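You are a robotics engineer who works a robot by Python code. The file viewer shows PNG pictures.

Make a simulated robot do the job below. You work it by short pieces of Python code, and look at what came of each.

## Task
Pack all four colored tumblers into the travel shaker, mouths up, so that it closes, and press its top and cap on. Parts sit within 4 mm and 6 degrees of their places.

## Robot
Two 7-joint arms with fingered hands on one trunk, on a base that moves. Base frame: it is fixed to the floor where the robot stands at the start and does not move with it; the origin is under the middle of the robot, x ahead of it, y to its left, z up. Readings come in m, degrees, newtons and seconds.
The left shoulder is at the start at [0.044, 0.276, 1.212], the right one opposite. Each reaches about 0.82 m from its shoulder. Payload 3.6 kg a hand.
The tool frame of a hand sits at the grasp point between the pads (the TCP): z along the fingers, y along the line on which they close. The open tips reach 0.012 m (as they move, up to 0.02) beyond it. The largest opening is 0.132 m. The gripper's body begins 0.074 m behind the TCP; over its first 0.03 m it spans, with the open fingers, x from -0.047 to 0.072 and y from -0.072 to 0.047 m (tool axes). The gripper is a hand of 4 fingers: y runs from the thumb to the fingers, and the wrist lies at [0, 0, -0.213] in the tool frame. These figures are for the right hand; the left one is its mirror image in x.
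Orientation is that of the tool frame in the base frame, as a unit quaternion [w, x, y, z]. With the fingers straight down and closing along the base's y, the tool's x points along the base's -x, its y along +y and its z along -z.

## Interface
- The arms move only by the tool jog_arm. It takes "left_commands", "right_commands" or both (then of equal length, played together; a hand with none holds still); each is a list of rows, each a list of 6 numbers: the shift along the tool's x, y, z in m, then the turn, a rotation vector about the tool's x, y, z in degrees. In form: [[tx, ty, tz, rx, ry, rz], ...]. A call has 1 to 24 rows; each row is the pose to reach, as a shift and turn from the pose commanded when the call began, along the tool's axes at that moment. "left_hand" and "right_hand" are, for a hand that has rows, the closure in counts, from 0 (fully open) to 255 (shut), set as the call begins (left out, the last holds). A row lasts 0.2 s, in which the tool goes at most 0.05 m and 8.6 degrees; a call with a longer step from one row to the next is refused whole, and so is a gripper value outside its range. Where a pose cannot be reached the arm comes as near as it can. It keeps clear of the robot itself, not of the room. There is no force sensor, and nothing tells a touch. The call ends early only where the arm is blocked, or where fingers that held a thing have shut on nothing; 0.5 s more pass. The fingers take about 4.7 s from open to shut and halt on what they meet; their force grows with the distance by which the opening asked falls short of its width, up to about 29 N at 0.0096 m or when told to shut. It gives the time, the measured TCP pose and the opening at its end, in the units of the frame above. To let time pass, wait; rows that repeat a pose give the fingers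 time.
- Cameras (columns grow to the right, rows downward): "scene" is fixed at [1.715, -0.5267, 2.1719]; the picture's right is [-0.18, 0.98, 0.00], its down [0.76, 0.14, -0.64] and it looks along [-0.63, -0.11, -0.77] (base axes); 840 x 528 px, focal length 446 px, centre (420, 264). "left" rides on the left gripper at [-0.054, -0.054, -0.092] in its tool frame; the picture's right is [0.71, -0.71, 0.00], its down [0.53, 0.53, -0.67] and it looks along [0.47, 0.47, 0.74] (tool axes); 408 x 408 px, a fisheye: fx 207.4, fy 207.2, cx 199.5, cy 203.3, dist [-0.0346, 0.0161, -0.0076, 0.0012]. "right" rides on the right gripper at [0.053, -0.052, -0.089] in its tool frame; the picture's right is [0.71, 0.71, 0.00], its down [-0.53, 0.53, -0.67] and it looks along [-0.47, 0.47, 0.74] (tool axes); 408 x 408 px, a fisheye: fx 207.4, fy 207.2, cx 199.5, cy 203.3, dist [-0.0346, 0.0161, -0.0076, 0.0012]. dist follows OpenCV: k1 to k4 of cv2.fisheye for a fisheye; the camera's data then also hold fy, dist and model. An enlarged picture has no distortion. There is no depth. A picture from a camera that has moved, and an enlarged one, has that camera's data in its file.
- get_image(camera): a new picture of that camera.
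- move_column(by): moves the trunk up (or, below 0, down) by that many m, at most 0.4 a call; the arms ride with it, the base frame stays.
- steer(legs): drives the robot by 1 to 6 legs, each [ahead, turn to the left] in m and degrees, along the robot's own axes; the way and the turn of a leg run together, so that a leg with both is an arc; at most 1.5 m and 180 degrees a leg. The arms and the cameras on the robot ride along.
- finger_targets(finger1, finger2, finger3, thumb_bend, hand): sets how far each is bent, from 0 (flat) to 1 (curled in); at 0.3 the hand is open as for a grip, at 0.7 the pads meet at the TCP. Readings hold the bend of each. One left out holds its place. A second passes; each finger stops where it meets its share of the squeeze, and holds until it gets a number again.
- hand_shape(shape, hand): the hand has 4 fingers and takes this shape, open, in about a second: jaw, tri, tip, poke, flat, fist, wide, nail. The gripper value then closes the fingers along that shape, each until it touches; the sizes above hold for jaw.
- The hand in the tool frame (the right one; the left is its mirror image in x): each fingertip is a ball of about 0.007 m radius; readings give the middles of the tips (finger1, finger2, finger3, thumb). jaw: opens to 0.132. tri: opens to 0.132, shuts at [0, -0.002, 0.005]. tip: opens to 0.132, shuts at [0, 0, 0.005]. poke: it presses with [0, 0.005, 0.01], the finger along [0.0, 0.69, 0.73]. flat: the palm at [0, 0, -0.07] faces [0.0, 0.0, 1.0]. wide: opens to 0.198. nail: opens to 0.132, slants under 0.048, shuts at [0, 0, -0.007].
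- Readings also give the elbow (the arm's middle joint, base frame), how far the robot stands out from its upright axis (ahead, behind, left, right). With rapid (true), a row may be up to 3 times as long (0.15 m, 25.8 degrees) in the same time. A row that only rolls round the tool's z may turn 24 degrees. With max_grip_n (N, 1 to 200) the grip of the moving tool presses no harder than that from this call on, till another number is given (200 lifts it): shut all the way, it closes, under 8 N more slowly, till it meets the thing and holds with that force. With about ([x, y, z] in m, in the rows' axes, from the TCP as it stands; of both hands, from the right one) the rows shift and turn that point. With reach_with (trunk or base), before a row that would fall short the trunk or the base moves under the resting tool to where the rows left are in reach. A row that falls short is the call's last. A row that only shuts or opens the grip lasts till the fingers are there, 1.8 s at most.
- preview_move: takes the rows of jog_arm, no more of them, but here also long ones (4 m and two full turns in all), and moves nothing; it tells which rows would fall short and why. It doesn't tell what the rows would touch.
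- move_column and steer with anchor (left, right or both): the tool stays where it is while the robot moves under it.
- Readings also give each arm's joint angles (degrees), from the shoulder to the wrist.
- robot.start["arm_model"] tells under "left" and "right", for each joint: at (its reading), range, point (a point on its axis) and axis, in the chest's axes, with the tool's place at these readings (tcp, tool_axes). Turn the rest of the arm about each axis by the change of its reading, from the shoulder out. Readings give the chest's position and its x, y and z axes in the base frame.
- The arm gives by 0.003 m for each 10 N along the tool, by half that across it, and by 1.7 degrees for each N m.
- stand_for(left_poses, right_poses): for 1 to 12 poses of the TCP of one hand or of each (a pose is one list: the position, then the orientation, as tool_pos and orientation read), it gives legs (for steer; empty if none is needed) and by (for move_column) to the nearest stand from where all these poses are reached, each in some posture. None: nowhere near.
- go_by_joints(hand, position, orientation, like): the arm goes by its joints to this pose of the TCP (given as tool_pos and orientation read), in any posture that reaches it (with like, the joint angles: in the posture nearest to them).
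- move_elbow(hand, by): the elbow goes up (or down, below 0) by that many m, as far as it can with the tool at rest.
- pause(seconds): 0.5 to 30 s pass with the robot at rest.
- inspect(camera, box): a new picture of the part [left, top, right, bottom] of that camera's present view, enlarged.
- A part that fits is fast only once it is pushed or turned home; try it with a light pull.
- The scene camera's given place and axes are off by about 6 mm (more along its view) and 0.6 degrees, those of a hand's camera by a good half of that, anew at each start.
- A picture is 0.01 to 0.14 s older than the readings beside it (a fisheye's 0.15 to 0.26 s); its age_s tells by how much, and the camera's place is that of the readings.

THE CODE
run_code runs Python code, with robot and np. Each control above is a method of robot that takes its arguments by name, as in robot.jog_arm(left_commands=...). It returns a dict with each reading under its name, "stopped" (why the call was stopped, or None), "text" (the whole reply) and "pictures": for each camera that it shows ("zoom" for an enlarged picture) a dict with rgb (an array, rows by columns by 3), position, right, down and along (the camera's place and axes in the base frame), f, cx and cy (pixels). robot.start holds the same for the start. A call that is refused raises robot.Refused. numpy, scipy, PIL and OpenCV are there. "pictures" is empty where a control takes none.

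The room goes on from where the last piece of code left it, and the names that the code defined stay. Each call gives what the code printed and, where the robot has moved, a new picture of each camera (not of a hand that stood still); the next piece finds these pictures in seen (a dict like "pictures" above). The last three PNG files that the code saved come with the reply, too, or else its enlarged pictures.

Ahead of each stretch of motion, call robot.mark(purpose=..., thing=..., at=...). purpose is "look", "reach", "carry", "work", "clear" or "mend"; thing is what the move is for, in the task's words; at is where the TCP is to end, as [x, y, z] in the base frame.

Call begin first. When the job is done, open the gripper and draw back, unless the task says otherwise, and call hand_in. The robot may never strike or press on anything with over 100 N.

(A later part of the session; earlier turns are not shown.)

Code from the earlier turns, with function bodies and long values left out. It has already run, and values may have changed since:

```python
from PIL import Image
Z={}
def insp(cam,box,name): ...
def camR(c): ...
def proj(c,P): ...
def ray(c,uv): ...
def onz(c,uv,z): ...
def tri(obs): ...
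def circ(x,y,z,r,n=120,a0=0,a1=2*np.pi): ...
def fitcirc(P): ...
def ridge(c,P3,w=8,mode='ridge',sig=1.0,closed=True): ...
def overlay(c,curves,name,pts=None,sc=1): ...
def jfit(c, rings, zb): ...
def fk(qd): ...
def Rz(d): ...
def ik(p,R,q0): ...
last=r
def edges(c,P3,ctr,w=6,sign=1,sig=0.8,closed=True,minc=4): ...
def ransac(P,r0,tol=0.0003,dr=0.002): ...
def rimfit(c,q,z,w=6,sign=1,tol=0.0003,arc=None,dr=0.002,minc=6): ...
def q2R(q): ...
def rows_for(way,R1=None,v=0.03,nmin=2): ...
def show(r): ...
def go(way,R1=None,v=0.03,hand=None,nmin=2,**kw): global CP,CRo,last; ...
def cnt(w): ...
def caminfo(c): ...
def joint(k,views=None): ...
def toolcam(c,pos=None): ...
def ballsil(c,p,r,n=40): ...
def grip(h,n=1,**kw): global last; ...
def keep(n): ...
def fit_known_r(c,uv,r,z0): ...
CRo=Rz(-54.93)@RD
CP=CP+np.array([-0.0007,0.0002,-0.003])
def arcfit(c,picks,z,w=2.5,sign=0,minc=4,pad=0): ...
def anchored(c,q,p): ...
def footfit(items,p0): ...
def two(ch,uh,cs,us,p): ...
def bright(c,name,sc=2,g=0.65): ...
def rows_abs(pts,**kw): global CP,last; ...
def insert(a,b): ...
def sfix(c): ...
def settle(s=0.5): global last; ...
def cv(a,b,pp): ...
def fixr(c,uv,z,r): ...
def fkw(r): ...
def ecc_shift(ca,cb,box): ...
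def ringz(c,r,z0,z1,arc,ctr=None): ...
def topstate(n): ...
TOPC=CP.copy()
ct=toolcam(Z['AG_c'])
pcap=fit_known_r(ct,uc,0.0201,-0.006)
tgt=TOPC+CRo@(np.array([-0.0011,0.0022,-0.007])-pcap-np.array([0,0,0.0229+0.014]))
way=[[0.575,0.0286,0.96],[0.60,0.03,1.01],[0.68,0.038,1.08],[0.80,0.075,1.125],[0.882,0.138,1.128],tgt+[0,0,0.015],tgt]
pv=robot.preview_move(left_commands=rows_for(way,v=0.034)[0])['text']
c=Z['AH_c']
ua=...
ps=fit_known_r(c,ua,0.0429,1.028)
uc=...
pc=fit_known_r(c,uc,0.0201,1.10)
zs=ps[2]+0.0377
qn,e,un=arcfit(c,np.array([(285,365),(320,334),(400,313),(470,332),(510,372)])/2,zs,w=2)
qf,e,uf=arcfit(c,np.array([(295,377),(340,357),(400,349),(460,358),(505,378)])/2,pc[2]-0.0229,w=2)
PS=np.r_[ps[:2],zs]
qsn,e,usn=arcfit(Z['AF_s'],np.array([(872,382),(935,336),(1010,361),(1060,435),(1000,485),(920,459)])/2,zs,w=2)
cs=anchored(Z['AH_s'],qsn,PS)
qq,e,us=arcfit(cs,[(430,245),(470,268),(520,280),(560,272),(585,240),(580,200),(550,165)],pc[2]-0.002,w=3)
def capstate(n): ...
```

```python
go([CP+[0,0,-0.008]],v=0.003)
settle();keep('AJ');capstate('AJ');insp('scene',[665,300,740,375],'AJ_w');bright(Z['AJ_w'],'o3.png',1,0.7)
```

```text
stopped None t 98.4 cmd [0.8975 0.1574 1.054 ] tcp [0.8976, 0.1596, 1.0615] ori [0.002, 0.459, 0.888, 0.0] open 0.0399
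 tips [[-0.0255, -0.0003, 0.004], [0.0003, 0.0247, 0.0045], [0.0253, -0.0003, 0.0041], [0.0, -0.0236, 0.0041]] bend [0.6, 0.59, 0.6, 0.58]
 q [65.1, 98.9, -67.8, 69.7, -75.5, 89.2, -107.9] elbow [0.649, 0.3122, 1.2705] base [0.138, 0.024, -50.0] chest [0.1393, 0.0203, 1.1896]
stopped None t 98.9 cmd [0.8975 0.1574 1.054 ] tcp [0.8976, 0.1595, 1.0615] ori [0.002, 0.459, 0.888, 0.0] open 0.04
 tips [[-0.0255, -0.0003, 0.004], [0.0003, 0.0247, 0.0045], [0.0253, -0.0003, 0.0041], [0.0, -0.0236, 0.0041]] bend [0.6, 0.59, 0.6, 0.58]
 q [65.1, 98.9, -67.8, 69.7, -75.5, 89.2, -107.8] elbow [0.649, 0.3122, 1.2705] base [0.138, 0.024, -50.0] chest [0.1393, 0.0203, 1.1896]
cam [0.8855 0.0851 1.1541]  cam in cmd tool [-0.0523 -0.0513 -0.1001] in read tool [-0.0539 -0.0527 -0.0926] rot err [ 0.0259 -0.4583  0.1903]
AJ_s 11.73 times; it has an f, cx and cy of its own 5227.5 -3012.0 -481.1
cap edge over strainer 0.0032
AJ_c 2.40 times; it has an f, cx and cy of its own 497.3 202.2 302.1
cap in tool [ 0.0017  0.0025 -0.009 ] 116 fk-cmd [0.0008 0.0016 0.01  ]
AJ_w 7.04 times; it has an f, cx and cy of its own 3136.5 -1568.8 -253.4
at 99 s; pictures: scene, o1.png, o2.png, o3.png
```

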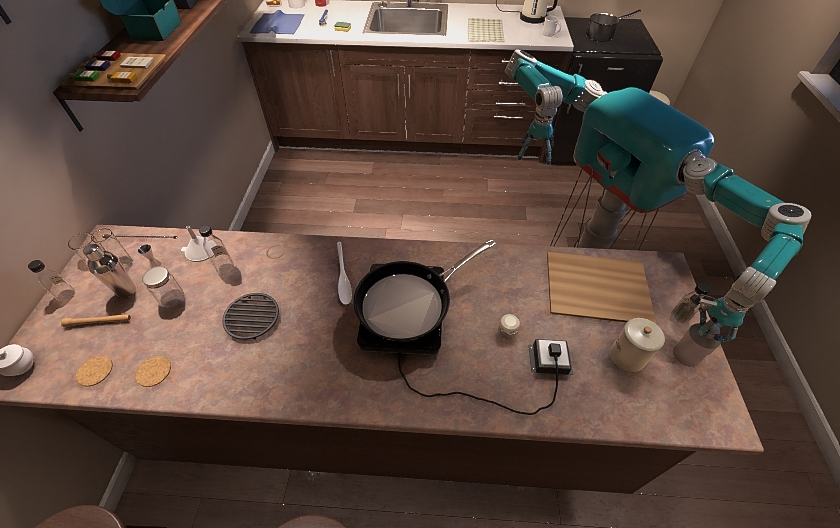

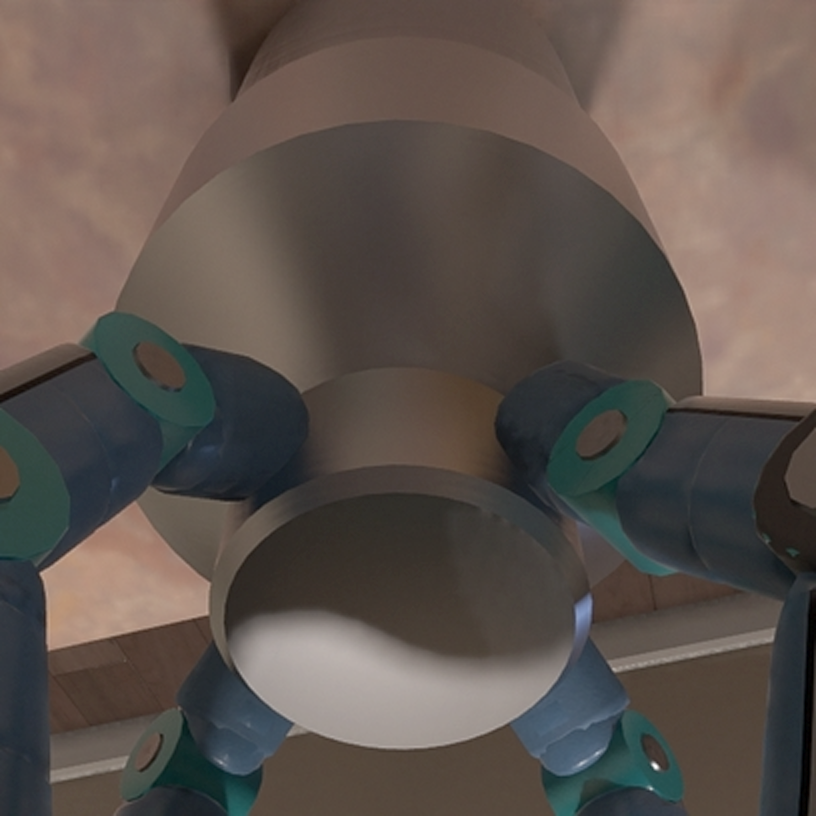

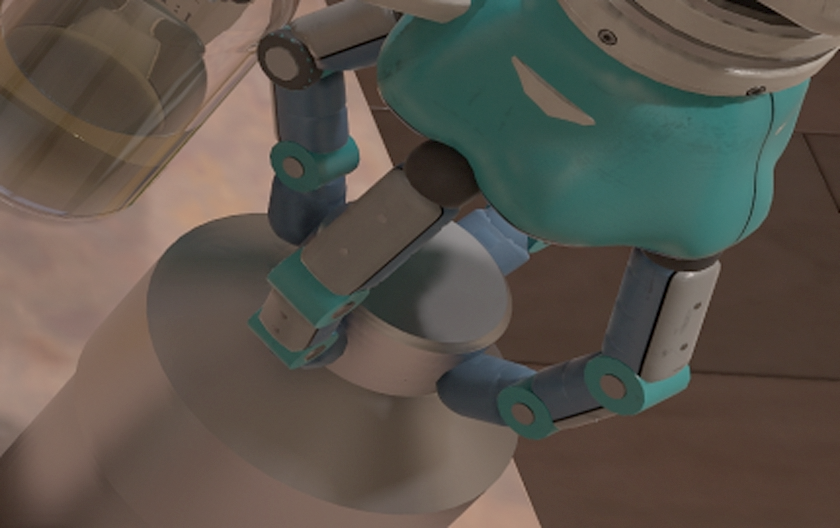

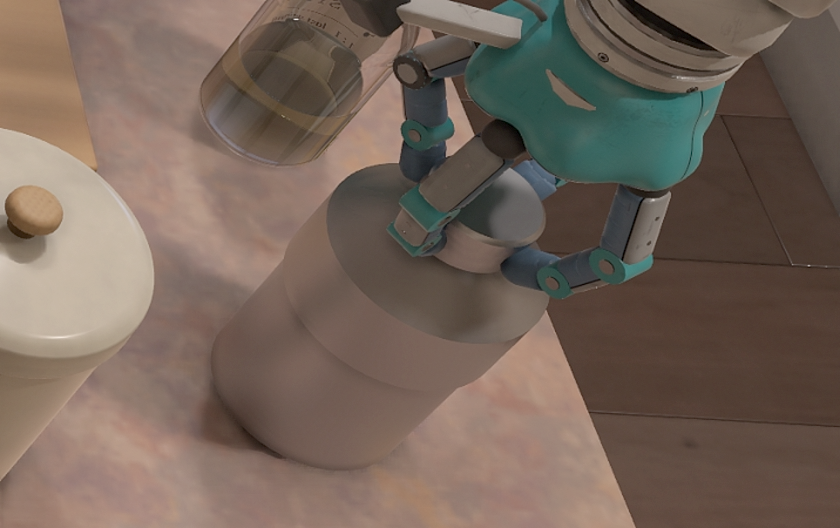

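```python
robot.mark(purpose='work',thing='shaker cap',at=[0.8975,0.1574,1.066])
go([CP+[0,0,0.012]],v=0.004)
settle();keep('AK');capstate('AK');insp('scene',[665,300,740,375],'AK_w')
for n in ('AF_s','AJ_w','AK_w'): print(n,ringz(anchored(Z[n],qsn,PS),0.0432,1.015,1.045,(-150,60),PS))
a=np.hstack([Z[n]['rgb'][120:500,180:600] for n in ('AJ_w','AK_w')]);Image.fromarray((255*(a/255.)**0.7).astype('uint8')).resize((1680,760),Image.BICUBIC).save('o3.png')
```

```text
stopped None t 100.2 cmd [0.8975 0.1574 1.066 ] tcp [0.8997, 0.1573, 1.0639] ori [-0.002, 0.462, 0.887, 0.0] open 0.04
 tips [[-0.0255, -0.0003, 0.004], [0.0003, 0.0247, 0.0045], [0.0253, -0.0003, 0.0041], [0.0, -0.0236, 0.0041]] bend [0.6, 0.59, 0.59, 0.58]
 q [65.7, 98.5, -67.6, 69.1, -75.8, 90.4, -108.0] elbow [0.6523, 0.3065, 1.2736] base [0.138, 0.024, -50.0] chest [0.1417, 0.0222, 1.1915]
stopped None t 100.7 cmd [0.8975 0.1574 1.066 ] tcp [0.8999, 0.1571, 1.064] ori [-0.002, 0.46, 0.888, 0.0] open 0.04
 tips [[-0.0255, -0.0003, 0.004], [0.0003, 0.0247, 0.0045], [0.0253, -0.0003, 0.0041], [0.0, -0.0236, 0.0041]] bend [0.6, 0.59, 0.59, 0.58]
 q [65.7, 98.5, -67.5, 69.2, -75.8, 90.4, -108.0] elbow [0.6523, 0.3065, 1.2736] base [0.138, 0.024, -50.0] chest [0.1417, 0.0223, 1.1916]
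cam [0.888  0.083  1.1563]  cam in cmd tool [-0.0554 -0.0505 -0.0903] in read tool [-0.0538 -0.0523 -0.0923] rot err [0.1127 0.2036 0.035 ]
AK_s 11.73 times; it has an f, cx and cy of its own 5227.5 -3012.0 -481.1
cap edge over strainer 0.0014
AK_c 2.40 times; it has an f, cx and cy of its own 497.3 202.2 302.1
cap in tool [ 0.0016  0.0023 -0.0078] 116 fk-cmd [0.0023 0.0019 0.0022]
AK_w 7.04 times; it has an f, cx and cy of its own 3136.5 -1568.8 -253.4
AF_s 1.0291999999999983
AJ_w 1.0291999999999983
AK_w 1.0269999999999986
at 101 s; pictures: scene, o1.png, o2.png, o3.png
```

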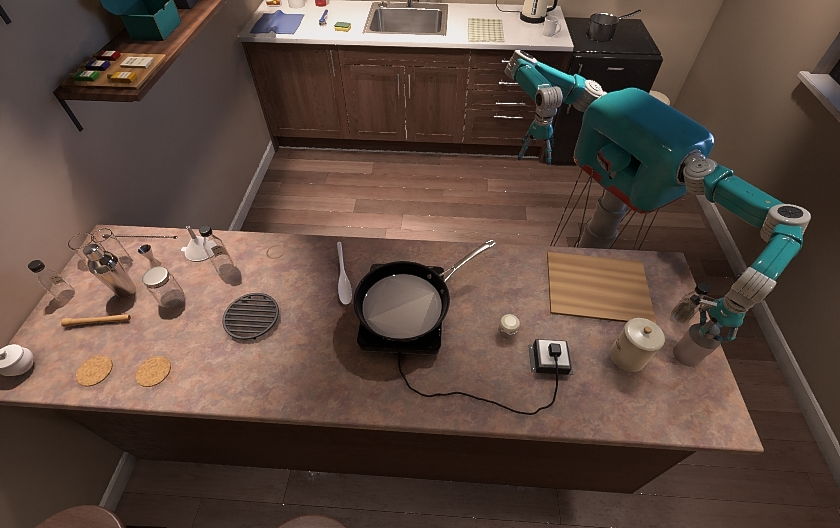

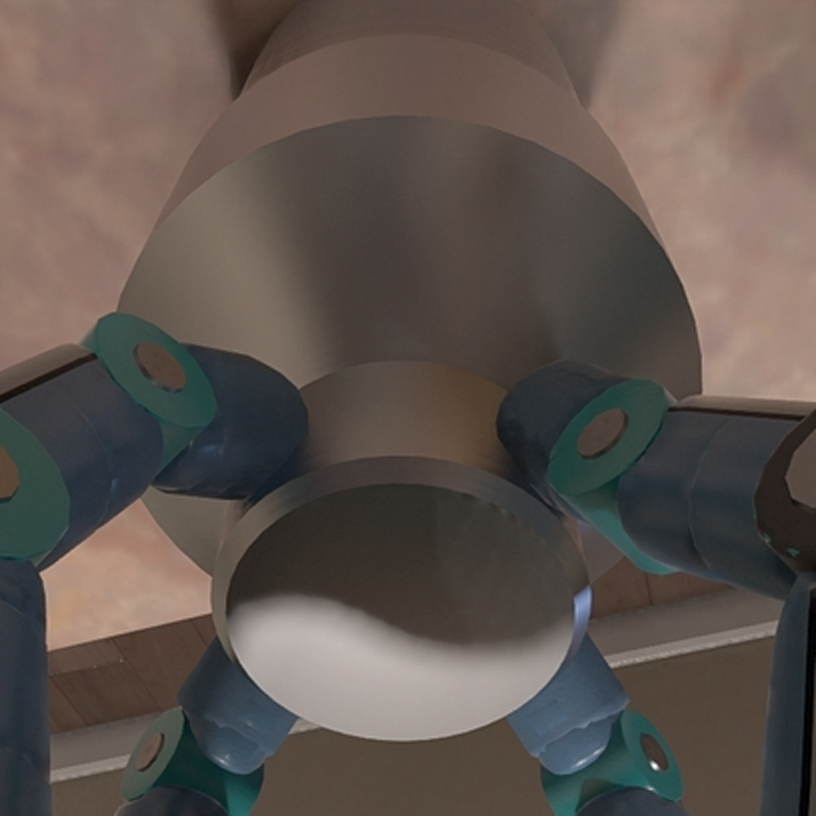

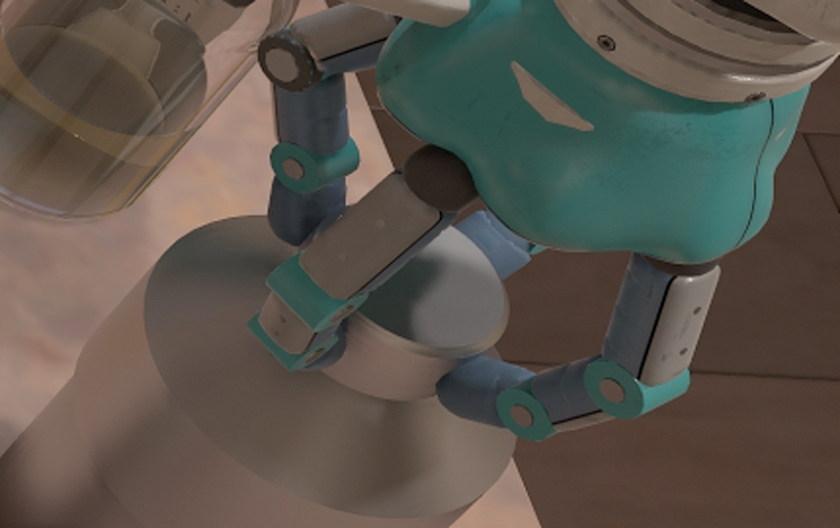

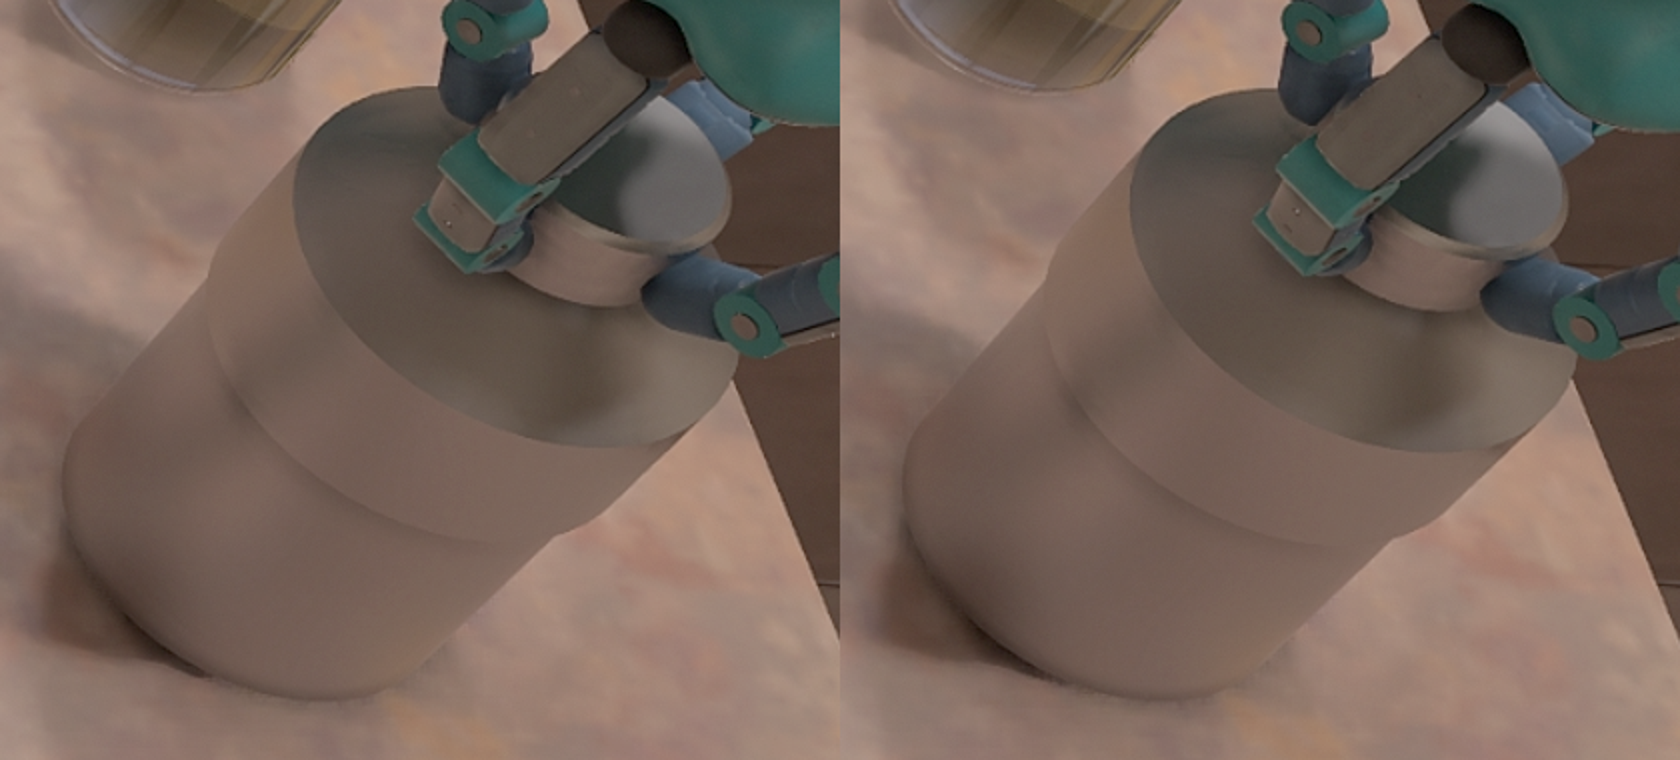

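```python
go([CP+[-0.0005,0.0005,0.004]],v=0.003)
settle();keep('AL');capstate('AL');insp('scene',[665,300,740,375],'AL_w')
for n in ('AJ_w','AL_w'): print(n,ringz(anchored(Z[n],qsn,PS),0.0432,1.015,1.045,(-150,60),PS),ringz(anchored(Z[n],qsn,PS),0.0397,0.90,0.925,(-100,0),PS))
a=np.hstack([Z[n]['rgb'][120:500,180:600] for n in ('AJ_w','AL_w')]);Image.fromarray((255*(a/255.)**0.7).astype('uint8')).resize((1680,760),Image.BICUBIC).save('o3.png')
```

```text
stopped None t 101.6 cmd [0.897  0.1579 1.07  ] tcp [0.8988, 0.1587, 1.0708] ori [-0.001, 0.459, 0.888, 0.0] open 0.0399
 tips [[-0.0255, -0.0003, 0.004], [0.0003, 0.0247, 0.0045], [0.0253, -0.0003, 0.0041], [0.0, -0.0236, 0.0041]] bend [0.6, 0.59, 0.59, 0.58]
 q [66.1, 98.8, -67.2, 69.3, -76.0, 91.0, -107.9] elbow [0.6478, 0.3086, 1.2721] base [0.138, 0.024, -50.0] chest [0.1413, 0.021, 1.1902]
stopped None t 102.1 cmd [0.897  0.1579 1.07  ] tcp [0.899, 0.1589, 1.0706] ori [-0.001, 0.459, 0.888, 0.0] open 0.0399
 tips [[-0.0255, -0.0003, 0.004], [0.0003, 0.0247, 0.0045], [0.0253, -0.0003, 0.0041], [0.0, -0.0236, 0.0041]] bend [0.6, 0.59, 0.59, 0.58]
 q [66.1, 98.7, -67.2, 69.2, -76.0, 91.1, -108.0] elbow [0.6504, 0.3093, 1.271] base [0.138, 0.024, -50.0] chest [0.1411, 0.0211, 1.1902]
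cam [0.8864 0.0822 1.1622]  cam in cmd tool [-0.0558 -0.0521 -0.0922] in read tool [-0.0555 -0.0544 -0.0916] rot err [0.2193 0.0638 0.0741]
AL_s 11.73 times; it has an f, cx and cy of its own 5227.5 -3012.0 -481.1
cap edge over strainer 0.0098
AL_c 2.40 times; it has an f, cx and cy of its own 497.3 202.2 302.1
cap in tool [ 0.0017  0.0024 -0.0081] 116 fk-cmd [0.0018 0.0009 0.0021]
AL_w 7.04 times; it has an f, cx and cy of its own 3136.5 -1568.8 -253.4
AJ_w 1.0291999999999983 0.9057999999999994
AL_w 1.0289999999999984 0.9057999999999994
at 102 s; pictures: scene, left, o1.png, o2.png, o3.png
```

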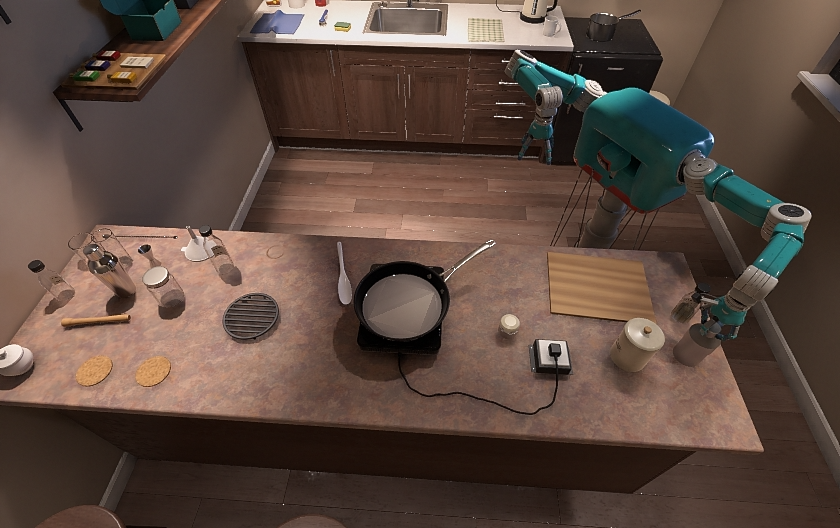

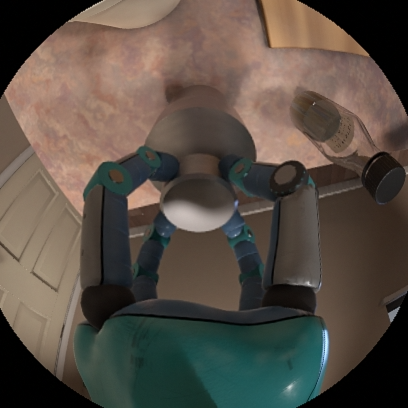

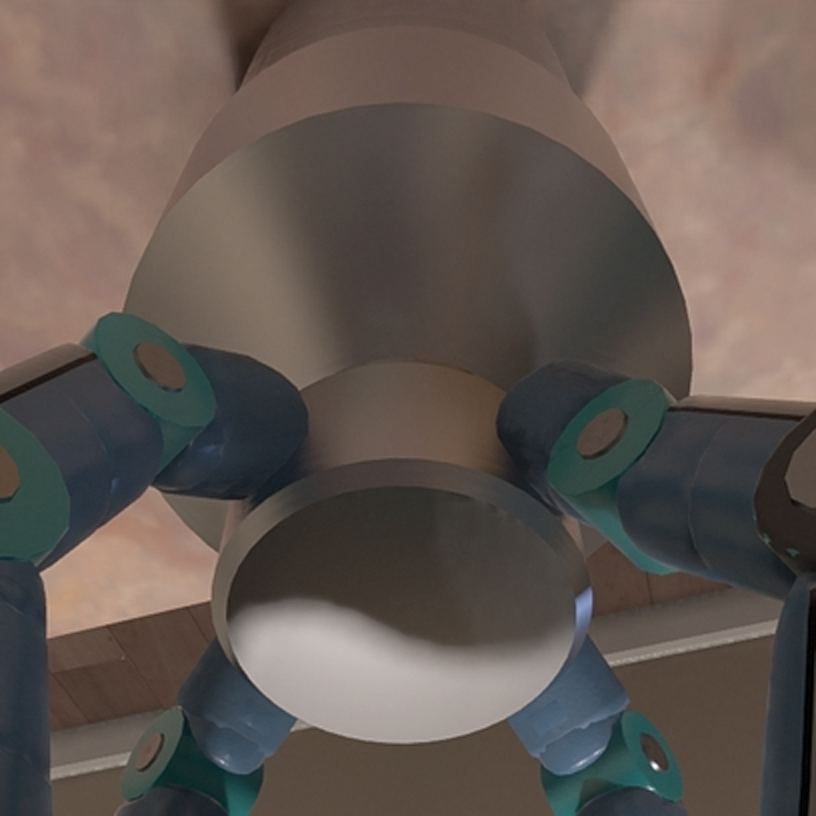

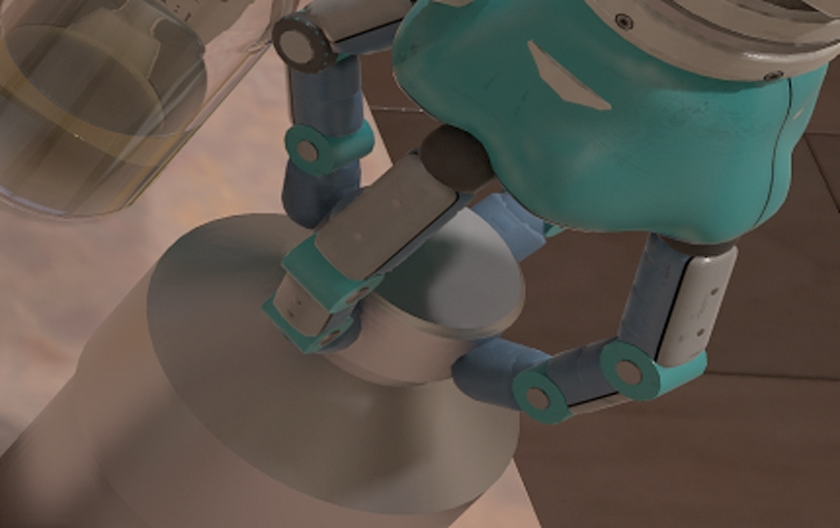

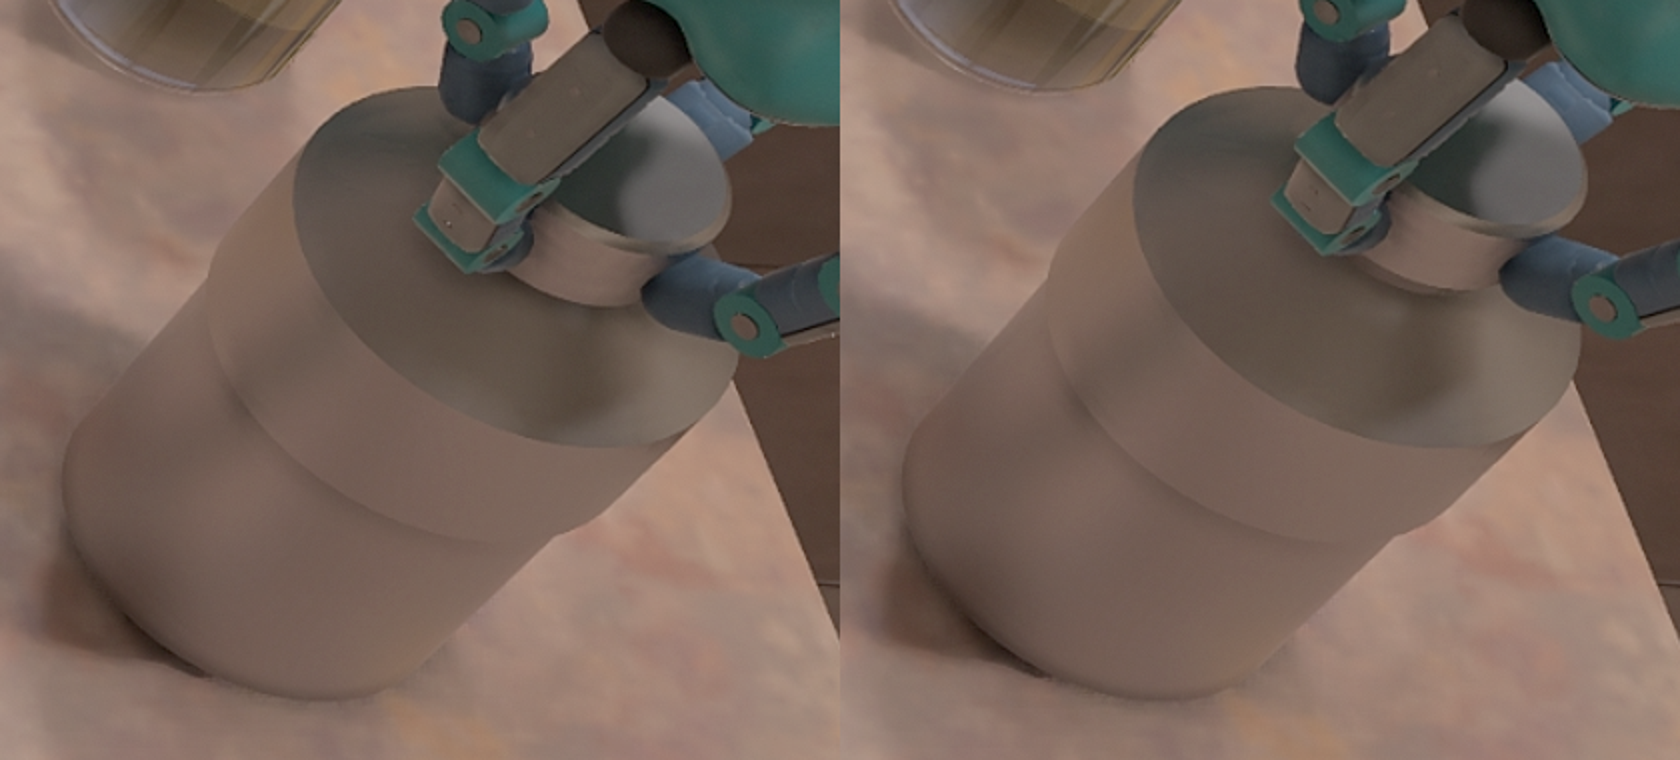

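```python
robot.mark(purpose='mend',thing='shaker cap',at=[0.8973,0.1576,1.06])
go([[0.8973,0.1576,1.095]],v=0.008)
settle();keep('AM');insp('left',[145,100,255,240],'AM_c');insp('scene',[690,305,735,350],'AM_s')
c=Z['AM_c']
qa,e,ua=rimfit(c,[PS[0],PS[1],0.0429],1.0288,w=7,sign=0,arc=(165,360),minc=2);ps2=fit_known_r(c,ua,0.0429,1.028);print('shoulder',ps2,e,len(ua))
q,e,uc=arcfit(c,np.array([(300,746),(232,692),(207,625),(260,529),(398,485),(535,529),(589,625),(565,694),(500,746)])/2,1.10,w=3);pc2=fit_known_r(c,uc,0.0201,1.10);print('cap',pc2-ps2,'before',pc-ps)
bright(c,'o1.png',2,0.8);bright(Z['AM_s'],'o2.png',1,0.7)
```

```text
stopped None t 103.6 cmd [0.8973 0.1576 1.095 ] tcp [0.8991, 0.1574, 1.0959] ori [-0.001, 0.459, 0.888, 0.0] open 0.0399
 tips [[-0.0255, -0.0003, 0.004], [0.0003, 0.0247, 0.0045], [0.0253, -0.0003, 0.0041], [0.0, -0.0236, 0.0041]] bend [0.6, 0.59, 0.6, 0.58]
 q [69.0, 98.3, -65.7, 67.1, -77.4, 95.4, -108.5] elbow [0.652, 0.3048, 1.2776] base [0.138, 0.024, -50.0] chest [0.1413, 0.0208, 1.1902]
stopped None t 104.1 cmd [0.8973 0.1576 1.095 ] tcp [0.899, 0.1574, 1.0957] ori [-0.001, 0.459, 0.888, 0.0] open 0.0399
 tips [[-0.0255, -0.0003, 0.004], [0.0003, 0.0247, 0.0045], [0.0253, -0.0003, 0.0041], [0.0, -0.0236, 0.0041]] bend [0.6, 0.59, 0.6, 0.58]
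 q [69.0, 98.3, -65.7, 67.1, -77.4, 95.4, -108.5] elbow [0.652, 0.3048, 1.2776] base [0.138, 0.024, -50.0] chest [0.1413, 0.0208, 1.1902]
cam [0.8867 0.0819 1.1878]  cam in cmd tool [-0.0559 -0.0522 -0.0928] in read tool [-0.0547 -0.0534 -0.0921] rot err [ 0.1087  0.0738 -0.0679]
AM_c 2.62 times; it has an f, cx and cy of its own 543.6 202.2 307.7
AM_s 11.73 times; it has an f, cx and cy of its own 5227.5 -3012.0 -481.1
shoulder [0.8986 0.1609 1.0301] 3.502512432124877e-05 111
cap [ 0.0019 -0.0014  0.0744] before [-0.0001  0.0011  0.0749]
at 104 s; pictures: scene, left, o1.png, o2.png
```

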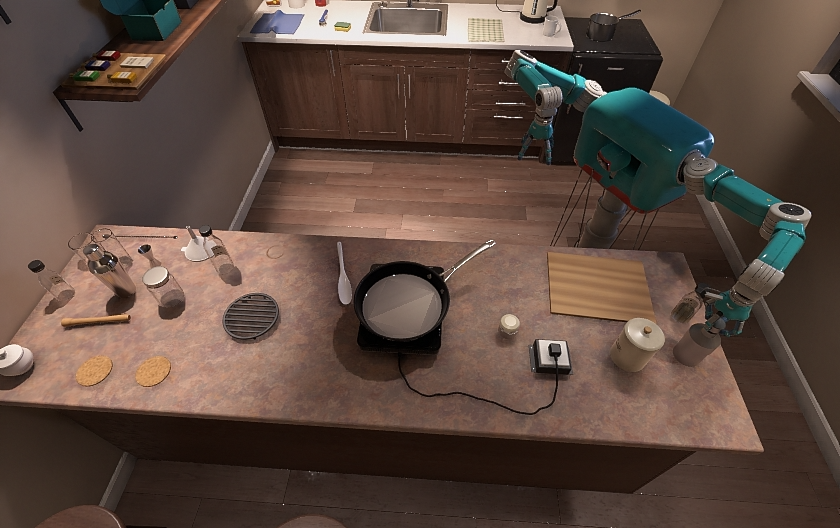

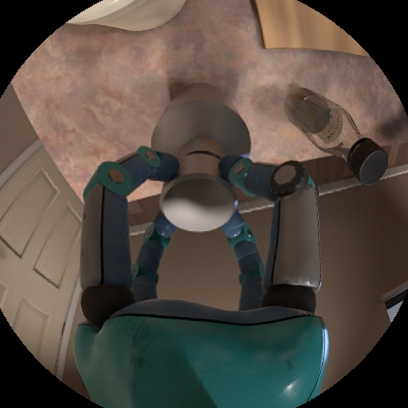

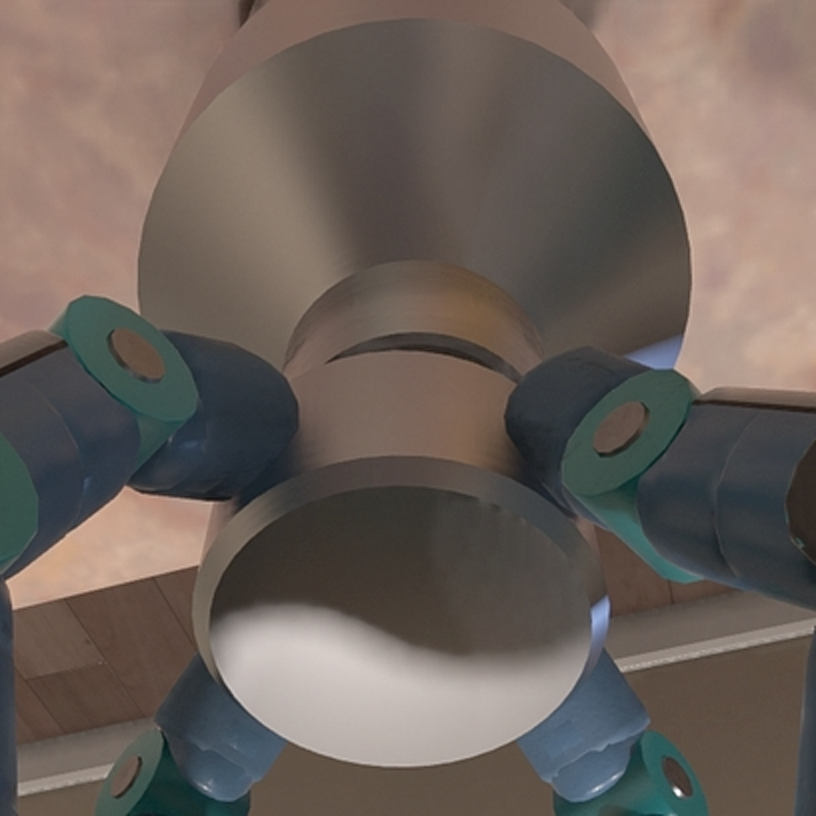

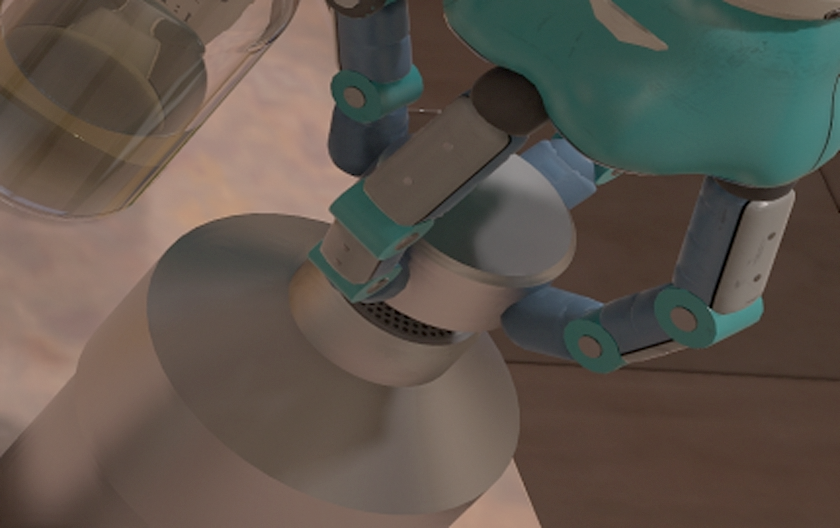

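```python
robot.mark(purpose='work',thing='shaker cap',at=[0.8957,0.1596,1.06])
a=CP+[-0.0016,0.0020,0]
rows_abs([np.r_[a[:2],z] for z in (1.092,1.088,1.083,1.078,1.073,1.068,1.064,1.061,1.058,1.055,1.0525)])
settle();keep('AN');capstate('AN');insp('scene',[665,300,740,375],'AN_w')
print(ringz(anchored(Z['AN_w'],qsn,PS),0.0432,1.015,1.045,(-150,60),PS))
def rel(n):
    ct=toolcam(Z[n+'_c'])
    q,e,u=rimfit(ct,[pcap[0],pcap[1],0.0201],pcap[2],w=8,sign=0,minc=2,arc=(-60,150));a=fit_known_r(ct,u,0.0201,pcap[2])
    q,e,u=arcfit(ct,np.array([(122,295),(170,210),(270,143),(405,116),(540,143),(640,220),(699,340)])/2,0.035,w=8,minc=2);b=fit_known_r(ct,u,0.0429,0.035)
    print(n,'cap',a,'shoulder-cap',b-a,len(u))
for n in ('AI','AJ','AK','AL','AN'): rel(n)
```

```text
stopped None t 106.8 cmd [0.8957 0.1596 1.0525] tcp [0.897, 0.1595, 1.0618] ori [0.004, 0.459, 0.888, 0.0] open 0.0399
 tips [[-0.0255, -0.0003, 0.004], [0.0003, 0.0247, 0.0045], [0.0253, -0.0003, 0.0041], [0.0, -0.0236, 0.0041]] bend [0.6, 0.59, 0.6, 0.58]
 q [64.1, 99.2, -66.8, 70.2, -75.5, 88.9, -107.8] elbow [0.6514, 0.3132, 1.271] base [0.138, 0.024, -50.0] chest [0.1388, 0.0209, 1.1913]
stopped None t 107.3 cmd [0.8957 0.1596 1.0525] tcp [0.8969, 0.1595, 1.0618] ori [0.004, 0.459, 0.888, 0.0] open 0.0399
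 tips [[-0.0255, -0.0003, 0.004], [0.0003, 0.0247, 0.0045], [0.0253, -0.0003, 0.0041], [0.0, -0.0236, 0.0041]] bend [0.6, 0.59, 0.6, 0.58]
 q [64.1, 99.2, -66.8, 70.2, -75.5, 88.9, -107.8] elbow [0.6514, 0.3132, 1.271] base [0.138, 0.024, -50.0] chest [0.1388, 0.0209, 1.1912]
cam [0.8835 0.0842 1.1537]  cam in cmd tool [-0.0547 -0.0533 -0.1012] in read tool [-0.0539 -0.0542 -0.0919] rot err [-0.0767 -0.3367  0.1429]
AN_s 11.73 times; it has an f, cx and cy of its own 5227.5 -3012.0 -481.1
cap edge over strainer 0.0034
AN_c 2.40 times; it has an f, cx and cy of its own 497.3 202.2 302.1
cap in tool [ 0.0015  0.0027 -0.0091] 116 fk-cmd [0.0015 0.0005 0.0125]
AN_w 7.04 times; it has an f, cx and cy of its own 3136.5 -1568.8 -253.4
1.0291999999999983
AI cap [ 0.0017  0.0025 -0.0082] shoulder-cap [-0.     -0.0008  0.0427] 116
AJ cap [ 0.0017  0.0025 -0.009 ] shoulder-cap [-0.0003 -0.0006  0.0417] 116
AK cap [ 0.0016  0.0023 -0.0078] shoulder-cap [-0.0003 -0.0006  0.0418] 115
AL cap [ 0.0017  0.0024 -0.0081] shoulder-cap [ 0.0001 -0.0005  0.0488] 115
AN cap [ 0.0015  0.0027 -0.0091] shoulder-cap [-0.0004 -0.0007  0.0416] 116
at 107 s; pictures: scene, left, o1.png, o2.png
```

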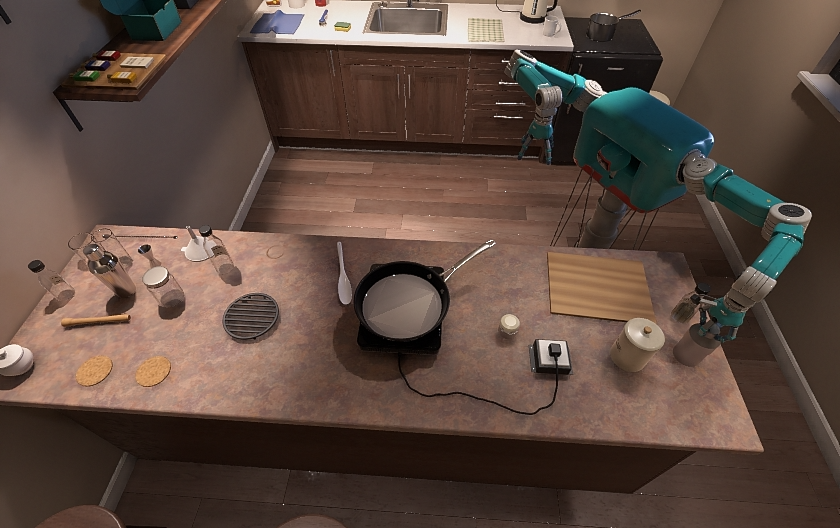

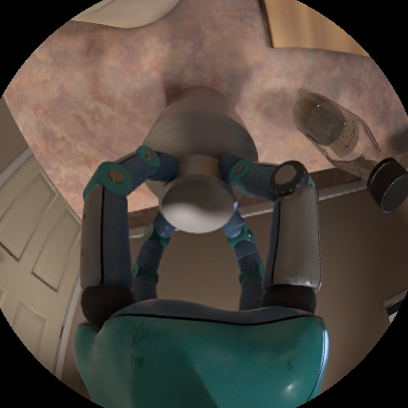

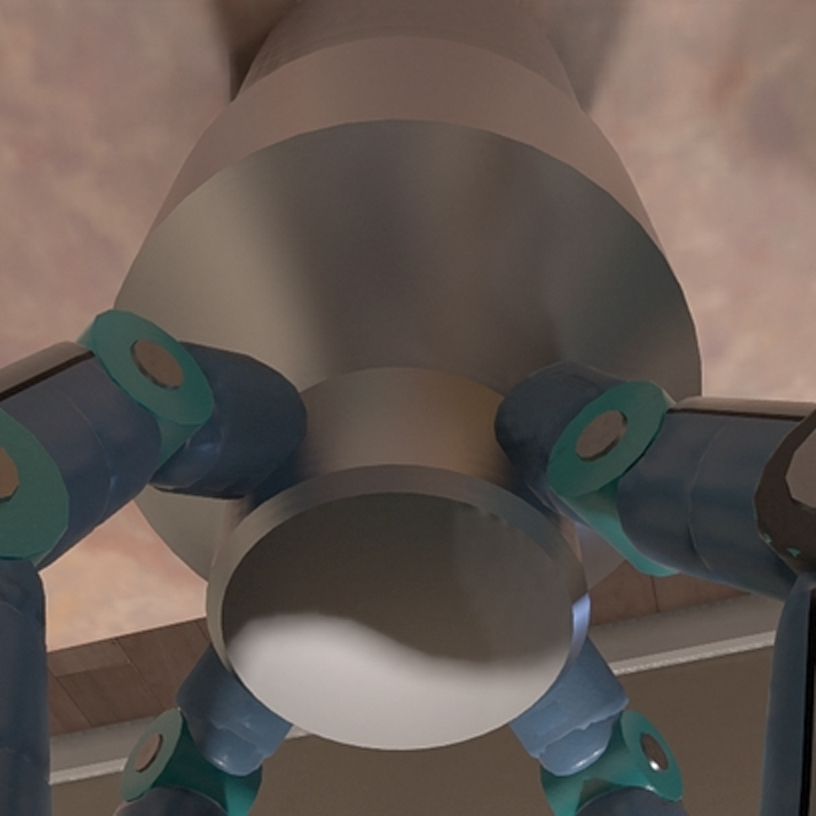

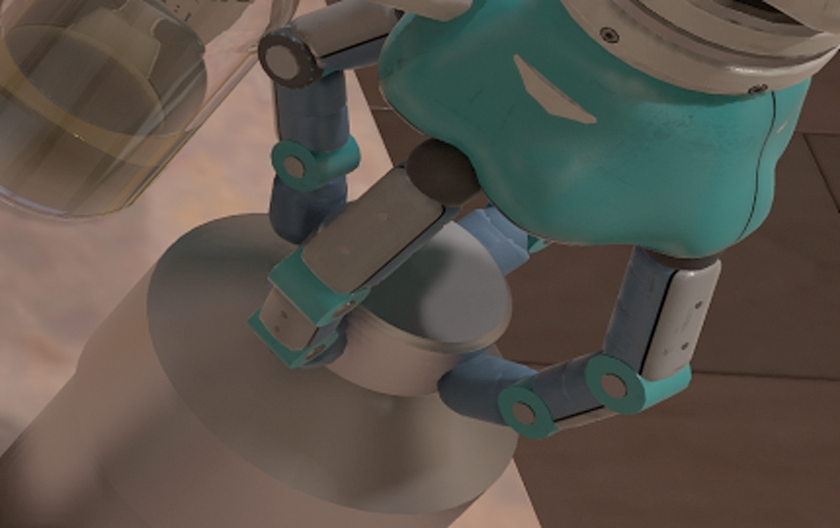

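```python
robot.mark(purpose='work',thing='shaker cap',at=[0.8957,0.1596,1.065])
go([np.r_[CP[:2],1.0650]],v=0.003)
settle();keep('AO');capstate('AO');rel('AO')
```

```text
stopped None t 108.7 cmd [0.8957 0.1596 1.065 ] tcp [0.8983, 0.1593, 1.0641] ori [-0.001, 0.46, 0.888, 0.0] open 0.04
 tips [[-0.0255, -0.0003, 0.004], [0.0003, 0.0247, 0.0045], [0.0253, -0.0003, 0.0041], [0.0, -0.0236, 0.0041]] bend [0.6, 0.59, 0.6, 0.58]
 q [64.4, 99.2, -66.6, 70.2, -75.6, 89.9, -107.7] elbow [0.6504, 0.3121, 1.2744] base [0.138, 0.024, -50.0] chest [0.141, 0.0209, 1.1901]
stopped None t 109.2 cmd [0.8957 0.1596 1.065 ] tcp [0.8983, 0.1593, 1.0642] ori [-0.001, 0.46, 0.888, 0.0] open 0.04
 tips [[-0.0255, -0.0003, 0.004], [0.0003, 0.0247, 0.0045], [0.0253, -0.0003, 0.0041], [0.0, -0.0236, 0.0041]] bend [0.6, 0.59, 0.6, 0.58]
 q [64.4, 99.2, -66.6, 70.2, -75.6, 89.9, -107.7] elbow [0.6504, 0.3121, 1.2744] base [0.138, 0.024, -50.0] chest [0.141, 0.0209, 1.1902]
cam [0.8847 0.0844 1.1546]  cam in cmd tool [-0.0552 -0.0522 -0.0896] in read tool [-0.0535 -0.0542 -0.0904] rot err [0.2498 0.0194 0.0302]
AO_s 11.73 times; it has an f, cx and cy of its own 5227.5 -3012.0 -481.1
cap edge over strainer 0.0036
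AO_c 2.40 times; it has an f, cx and cy of its own 497.3 202.2 302.1
cap in tool [ 0.0015  0.0025 -0.0081] 116 fk-cmd [0.0013 0.0008 0.0004]
AO cap [ 0.0015  0.0025 -0.0081] shoulder-cap [-0.0005 -0.0005  0.0417] 116
at 109 s; pictures: scene, o1.png, o2.png
```

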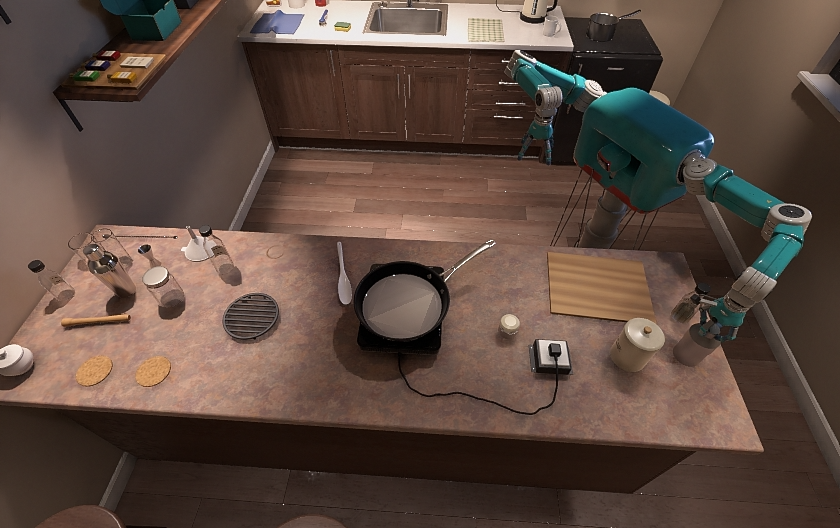

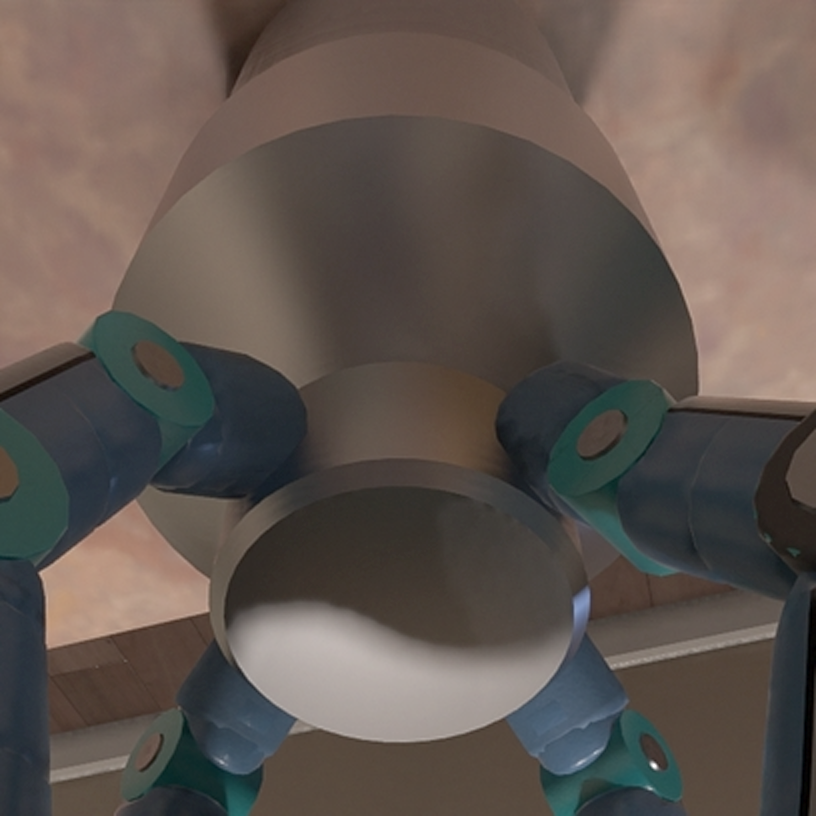

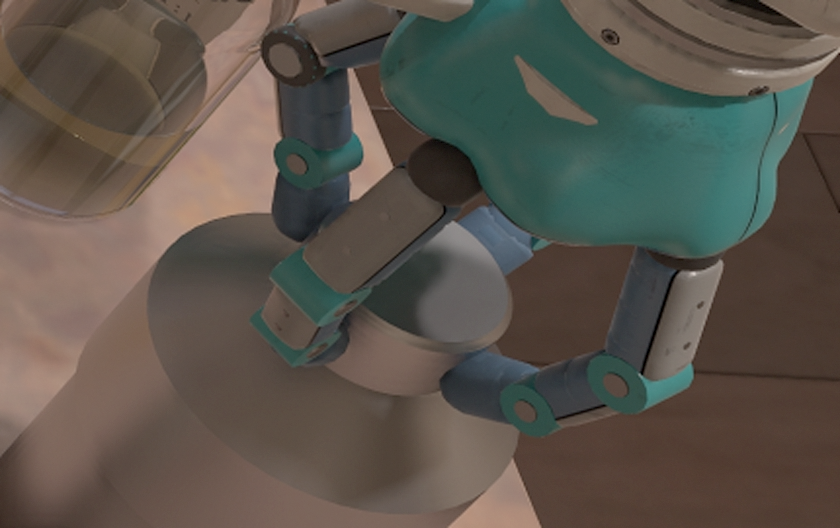

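```python
robot.mark(purpose='clear',thing='shaker cap',at=[0.74,0.02,1.17])
rows_abs([CP+[0,0,-0.002]]*4,left_hand=cnt(0.075))
keep('AP');insp('left',[135,95,265,245],'AP_c')
if last['left_opening']>0.06:
    go([[0.8957,0.1596,1.11],[0.878,0.142,1.145],[0.82,0.09,1.165],[0.74,0.02,1.17]],v=0.036,hand=0)
    settle()
    insp('scene',[665,300,740,375],'END_w');bright(Z['END_w'],'o1.png',2,0.7)
    cs=anchored(Z['END_w'],qsn,PS)
    print('shoulder',ringz(cs,0.0432,1.015,1.045,(-150,60),PS),'cap edge',ringz(cs,0.0221,PS[2]-0.004,PS[2]+0.02,(-20,150),PS)-PS[2])
    for z,r in ((1.029,0.0432),(PS[2]+0.0034,0.0221)):
        q,e,u=rimfit(cs,[PS[0],PS[1],r],z,w=2,sign=0,arc=(-150,90),minc=2);print(q-np.r_[PS[:2],0],len(u))
    rel('AP')
    insp('scene',[595,270,735,385],'END_b');Image.fromarray(np.vstack([Z['body']['rgb'],Z['END_b']['rgb']])).save('o2.png')
```

```text
stopped None t 110.4 cmd [0.8957 0.1596 1.063 ] tcp [0.8973, 0.16, 1.0624] ori [-0.002, 0.46, 0.888, 0.001] open 0.0739
 tips [[-0.0453, 0.0, 0.0051], [0.0002, 0.0429, 0.005], [0.0428, 0.0003, 0.0053], [0.0002, -0.0439, 0.0048]] bend [0.47, 0.48, 0.48, 0.47]
 q [64.3, 99.2, -66.6, 70.1, -75.6, 89.8, -107.9] elbow [0.6504, 0.3121, 1.2744] base [0.138, 0.024, -50.0] chest [0.1404, 0.0209, 1.1902]
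cam [0.8845 0.0852 1.1551]  cam in cmd tool [-0.0545 -0.0519 -0.0921] in read tool [-0.0539 -0.0535 -0.0927] rot err [0.175  0.0959 0.0901]
AP_c 2.40 times; it has an f, cx and cy of its own 497.3 202.2 302.1
stopped None t 112.7 cmd [0.74 0.02 1.17] tcp [0.7406, 0.0196, 1.1716] ori [-0.001, 0.46, 0.888, 0.001] open 0.1314
 tips [[-0.073, -0.0007, 0.0043], [0.0, 0.073, 0.0046], [0.0732, 0.0001, 0.005], [0.0001, -0.0726, 0.0048]] bend [0.3, 0.3, 0.3, 0.31]
 q [83.5, 95.0, -59.4, 99.8, -71.0, 106.0, -67.1] elbow [0.6555, 0.2823, 1.2972] base [0.138, 0.024, -50.0] chest [0.1392, 0.0217, 1.1897]
stopped None t 113.2 cmd [0.74 0.02 1.17] tcp [0.741, 0.0199, 1.1715] ori [-0.001, 0.46, 0.888, 0.0] open 0.1314
 tips [[-0.073, -0.0007, 0.0043], [0.0, 0.073, 0.0046], [0.0732, 0.0001, 0.005], [0.0001, -0.0726, 0.0048]] bend [0.3, 0.3, 0.3, 0.31]
 q [83.4, 95.1, -59.4, 99.7, -71.0, 106.0, -67.2] elbow [0.6555, 0.2823, 1.2972] base [0.138, 0.024, -50.0] chest [0.1392, 0.0218, 1.1897]
END_w 7.04 times; it has an f, cx and cy of its own 3136.5 -1568.8 -253.4
shoulder 1.0291999999999983 cap edge 0.0035999999999991594
[-0.0001  0.0001  0.0432] 108
[-0.0001 -0.      0.0221] 104
AP cap [-0.0004  0.0024 -0.0083] shoulder-cap [-0.0006 -0.0006  0.0413] 90
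END_b 4.59 times; it has an f, cx and cy of its own 2045.5 -704.9 -27.5
at 113 s; pictures: scene, left, o1.png, o2.png
```

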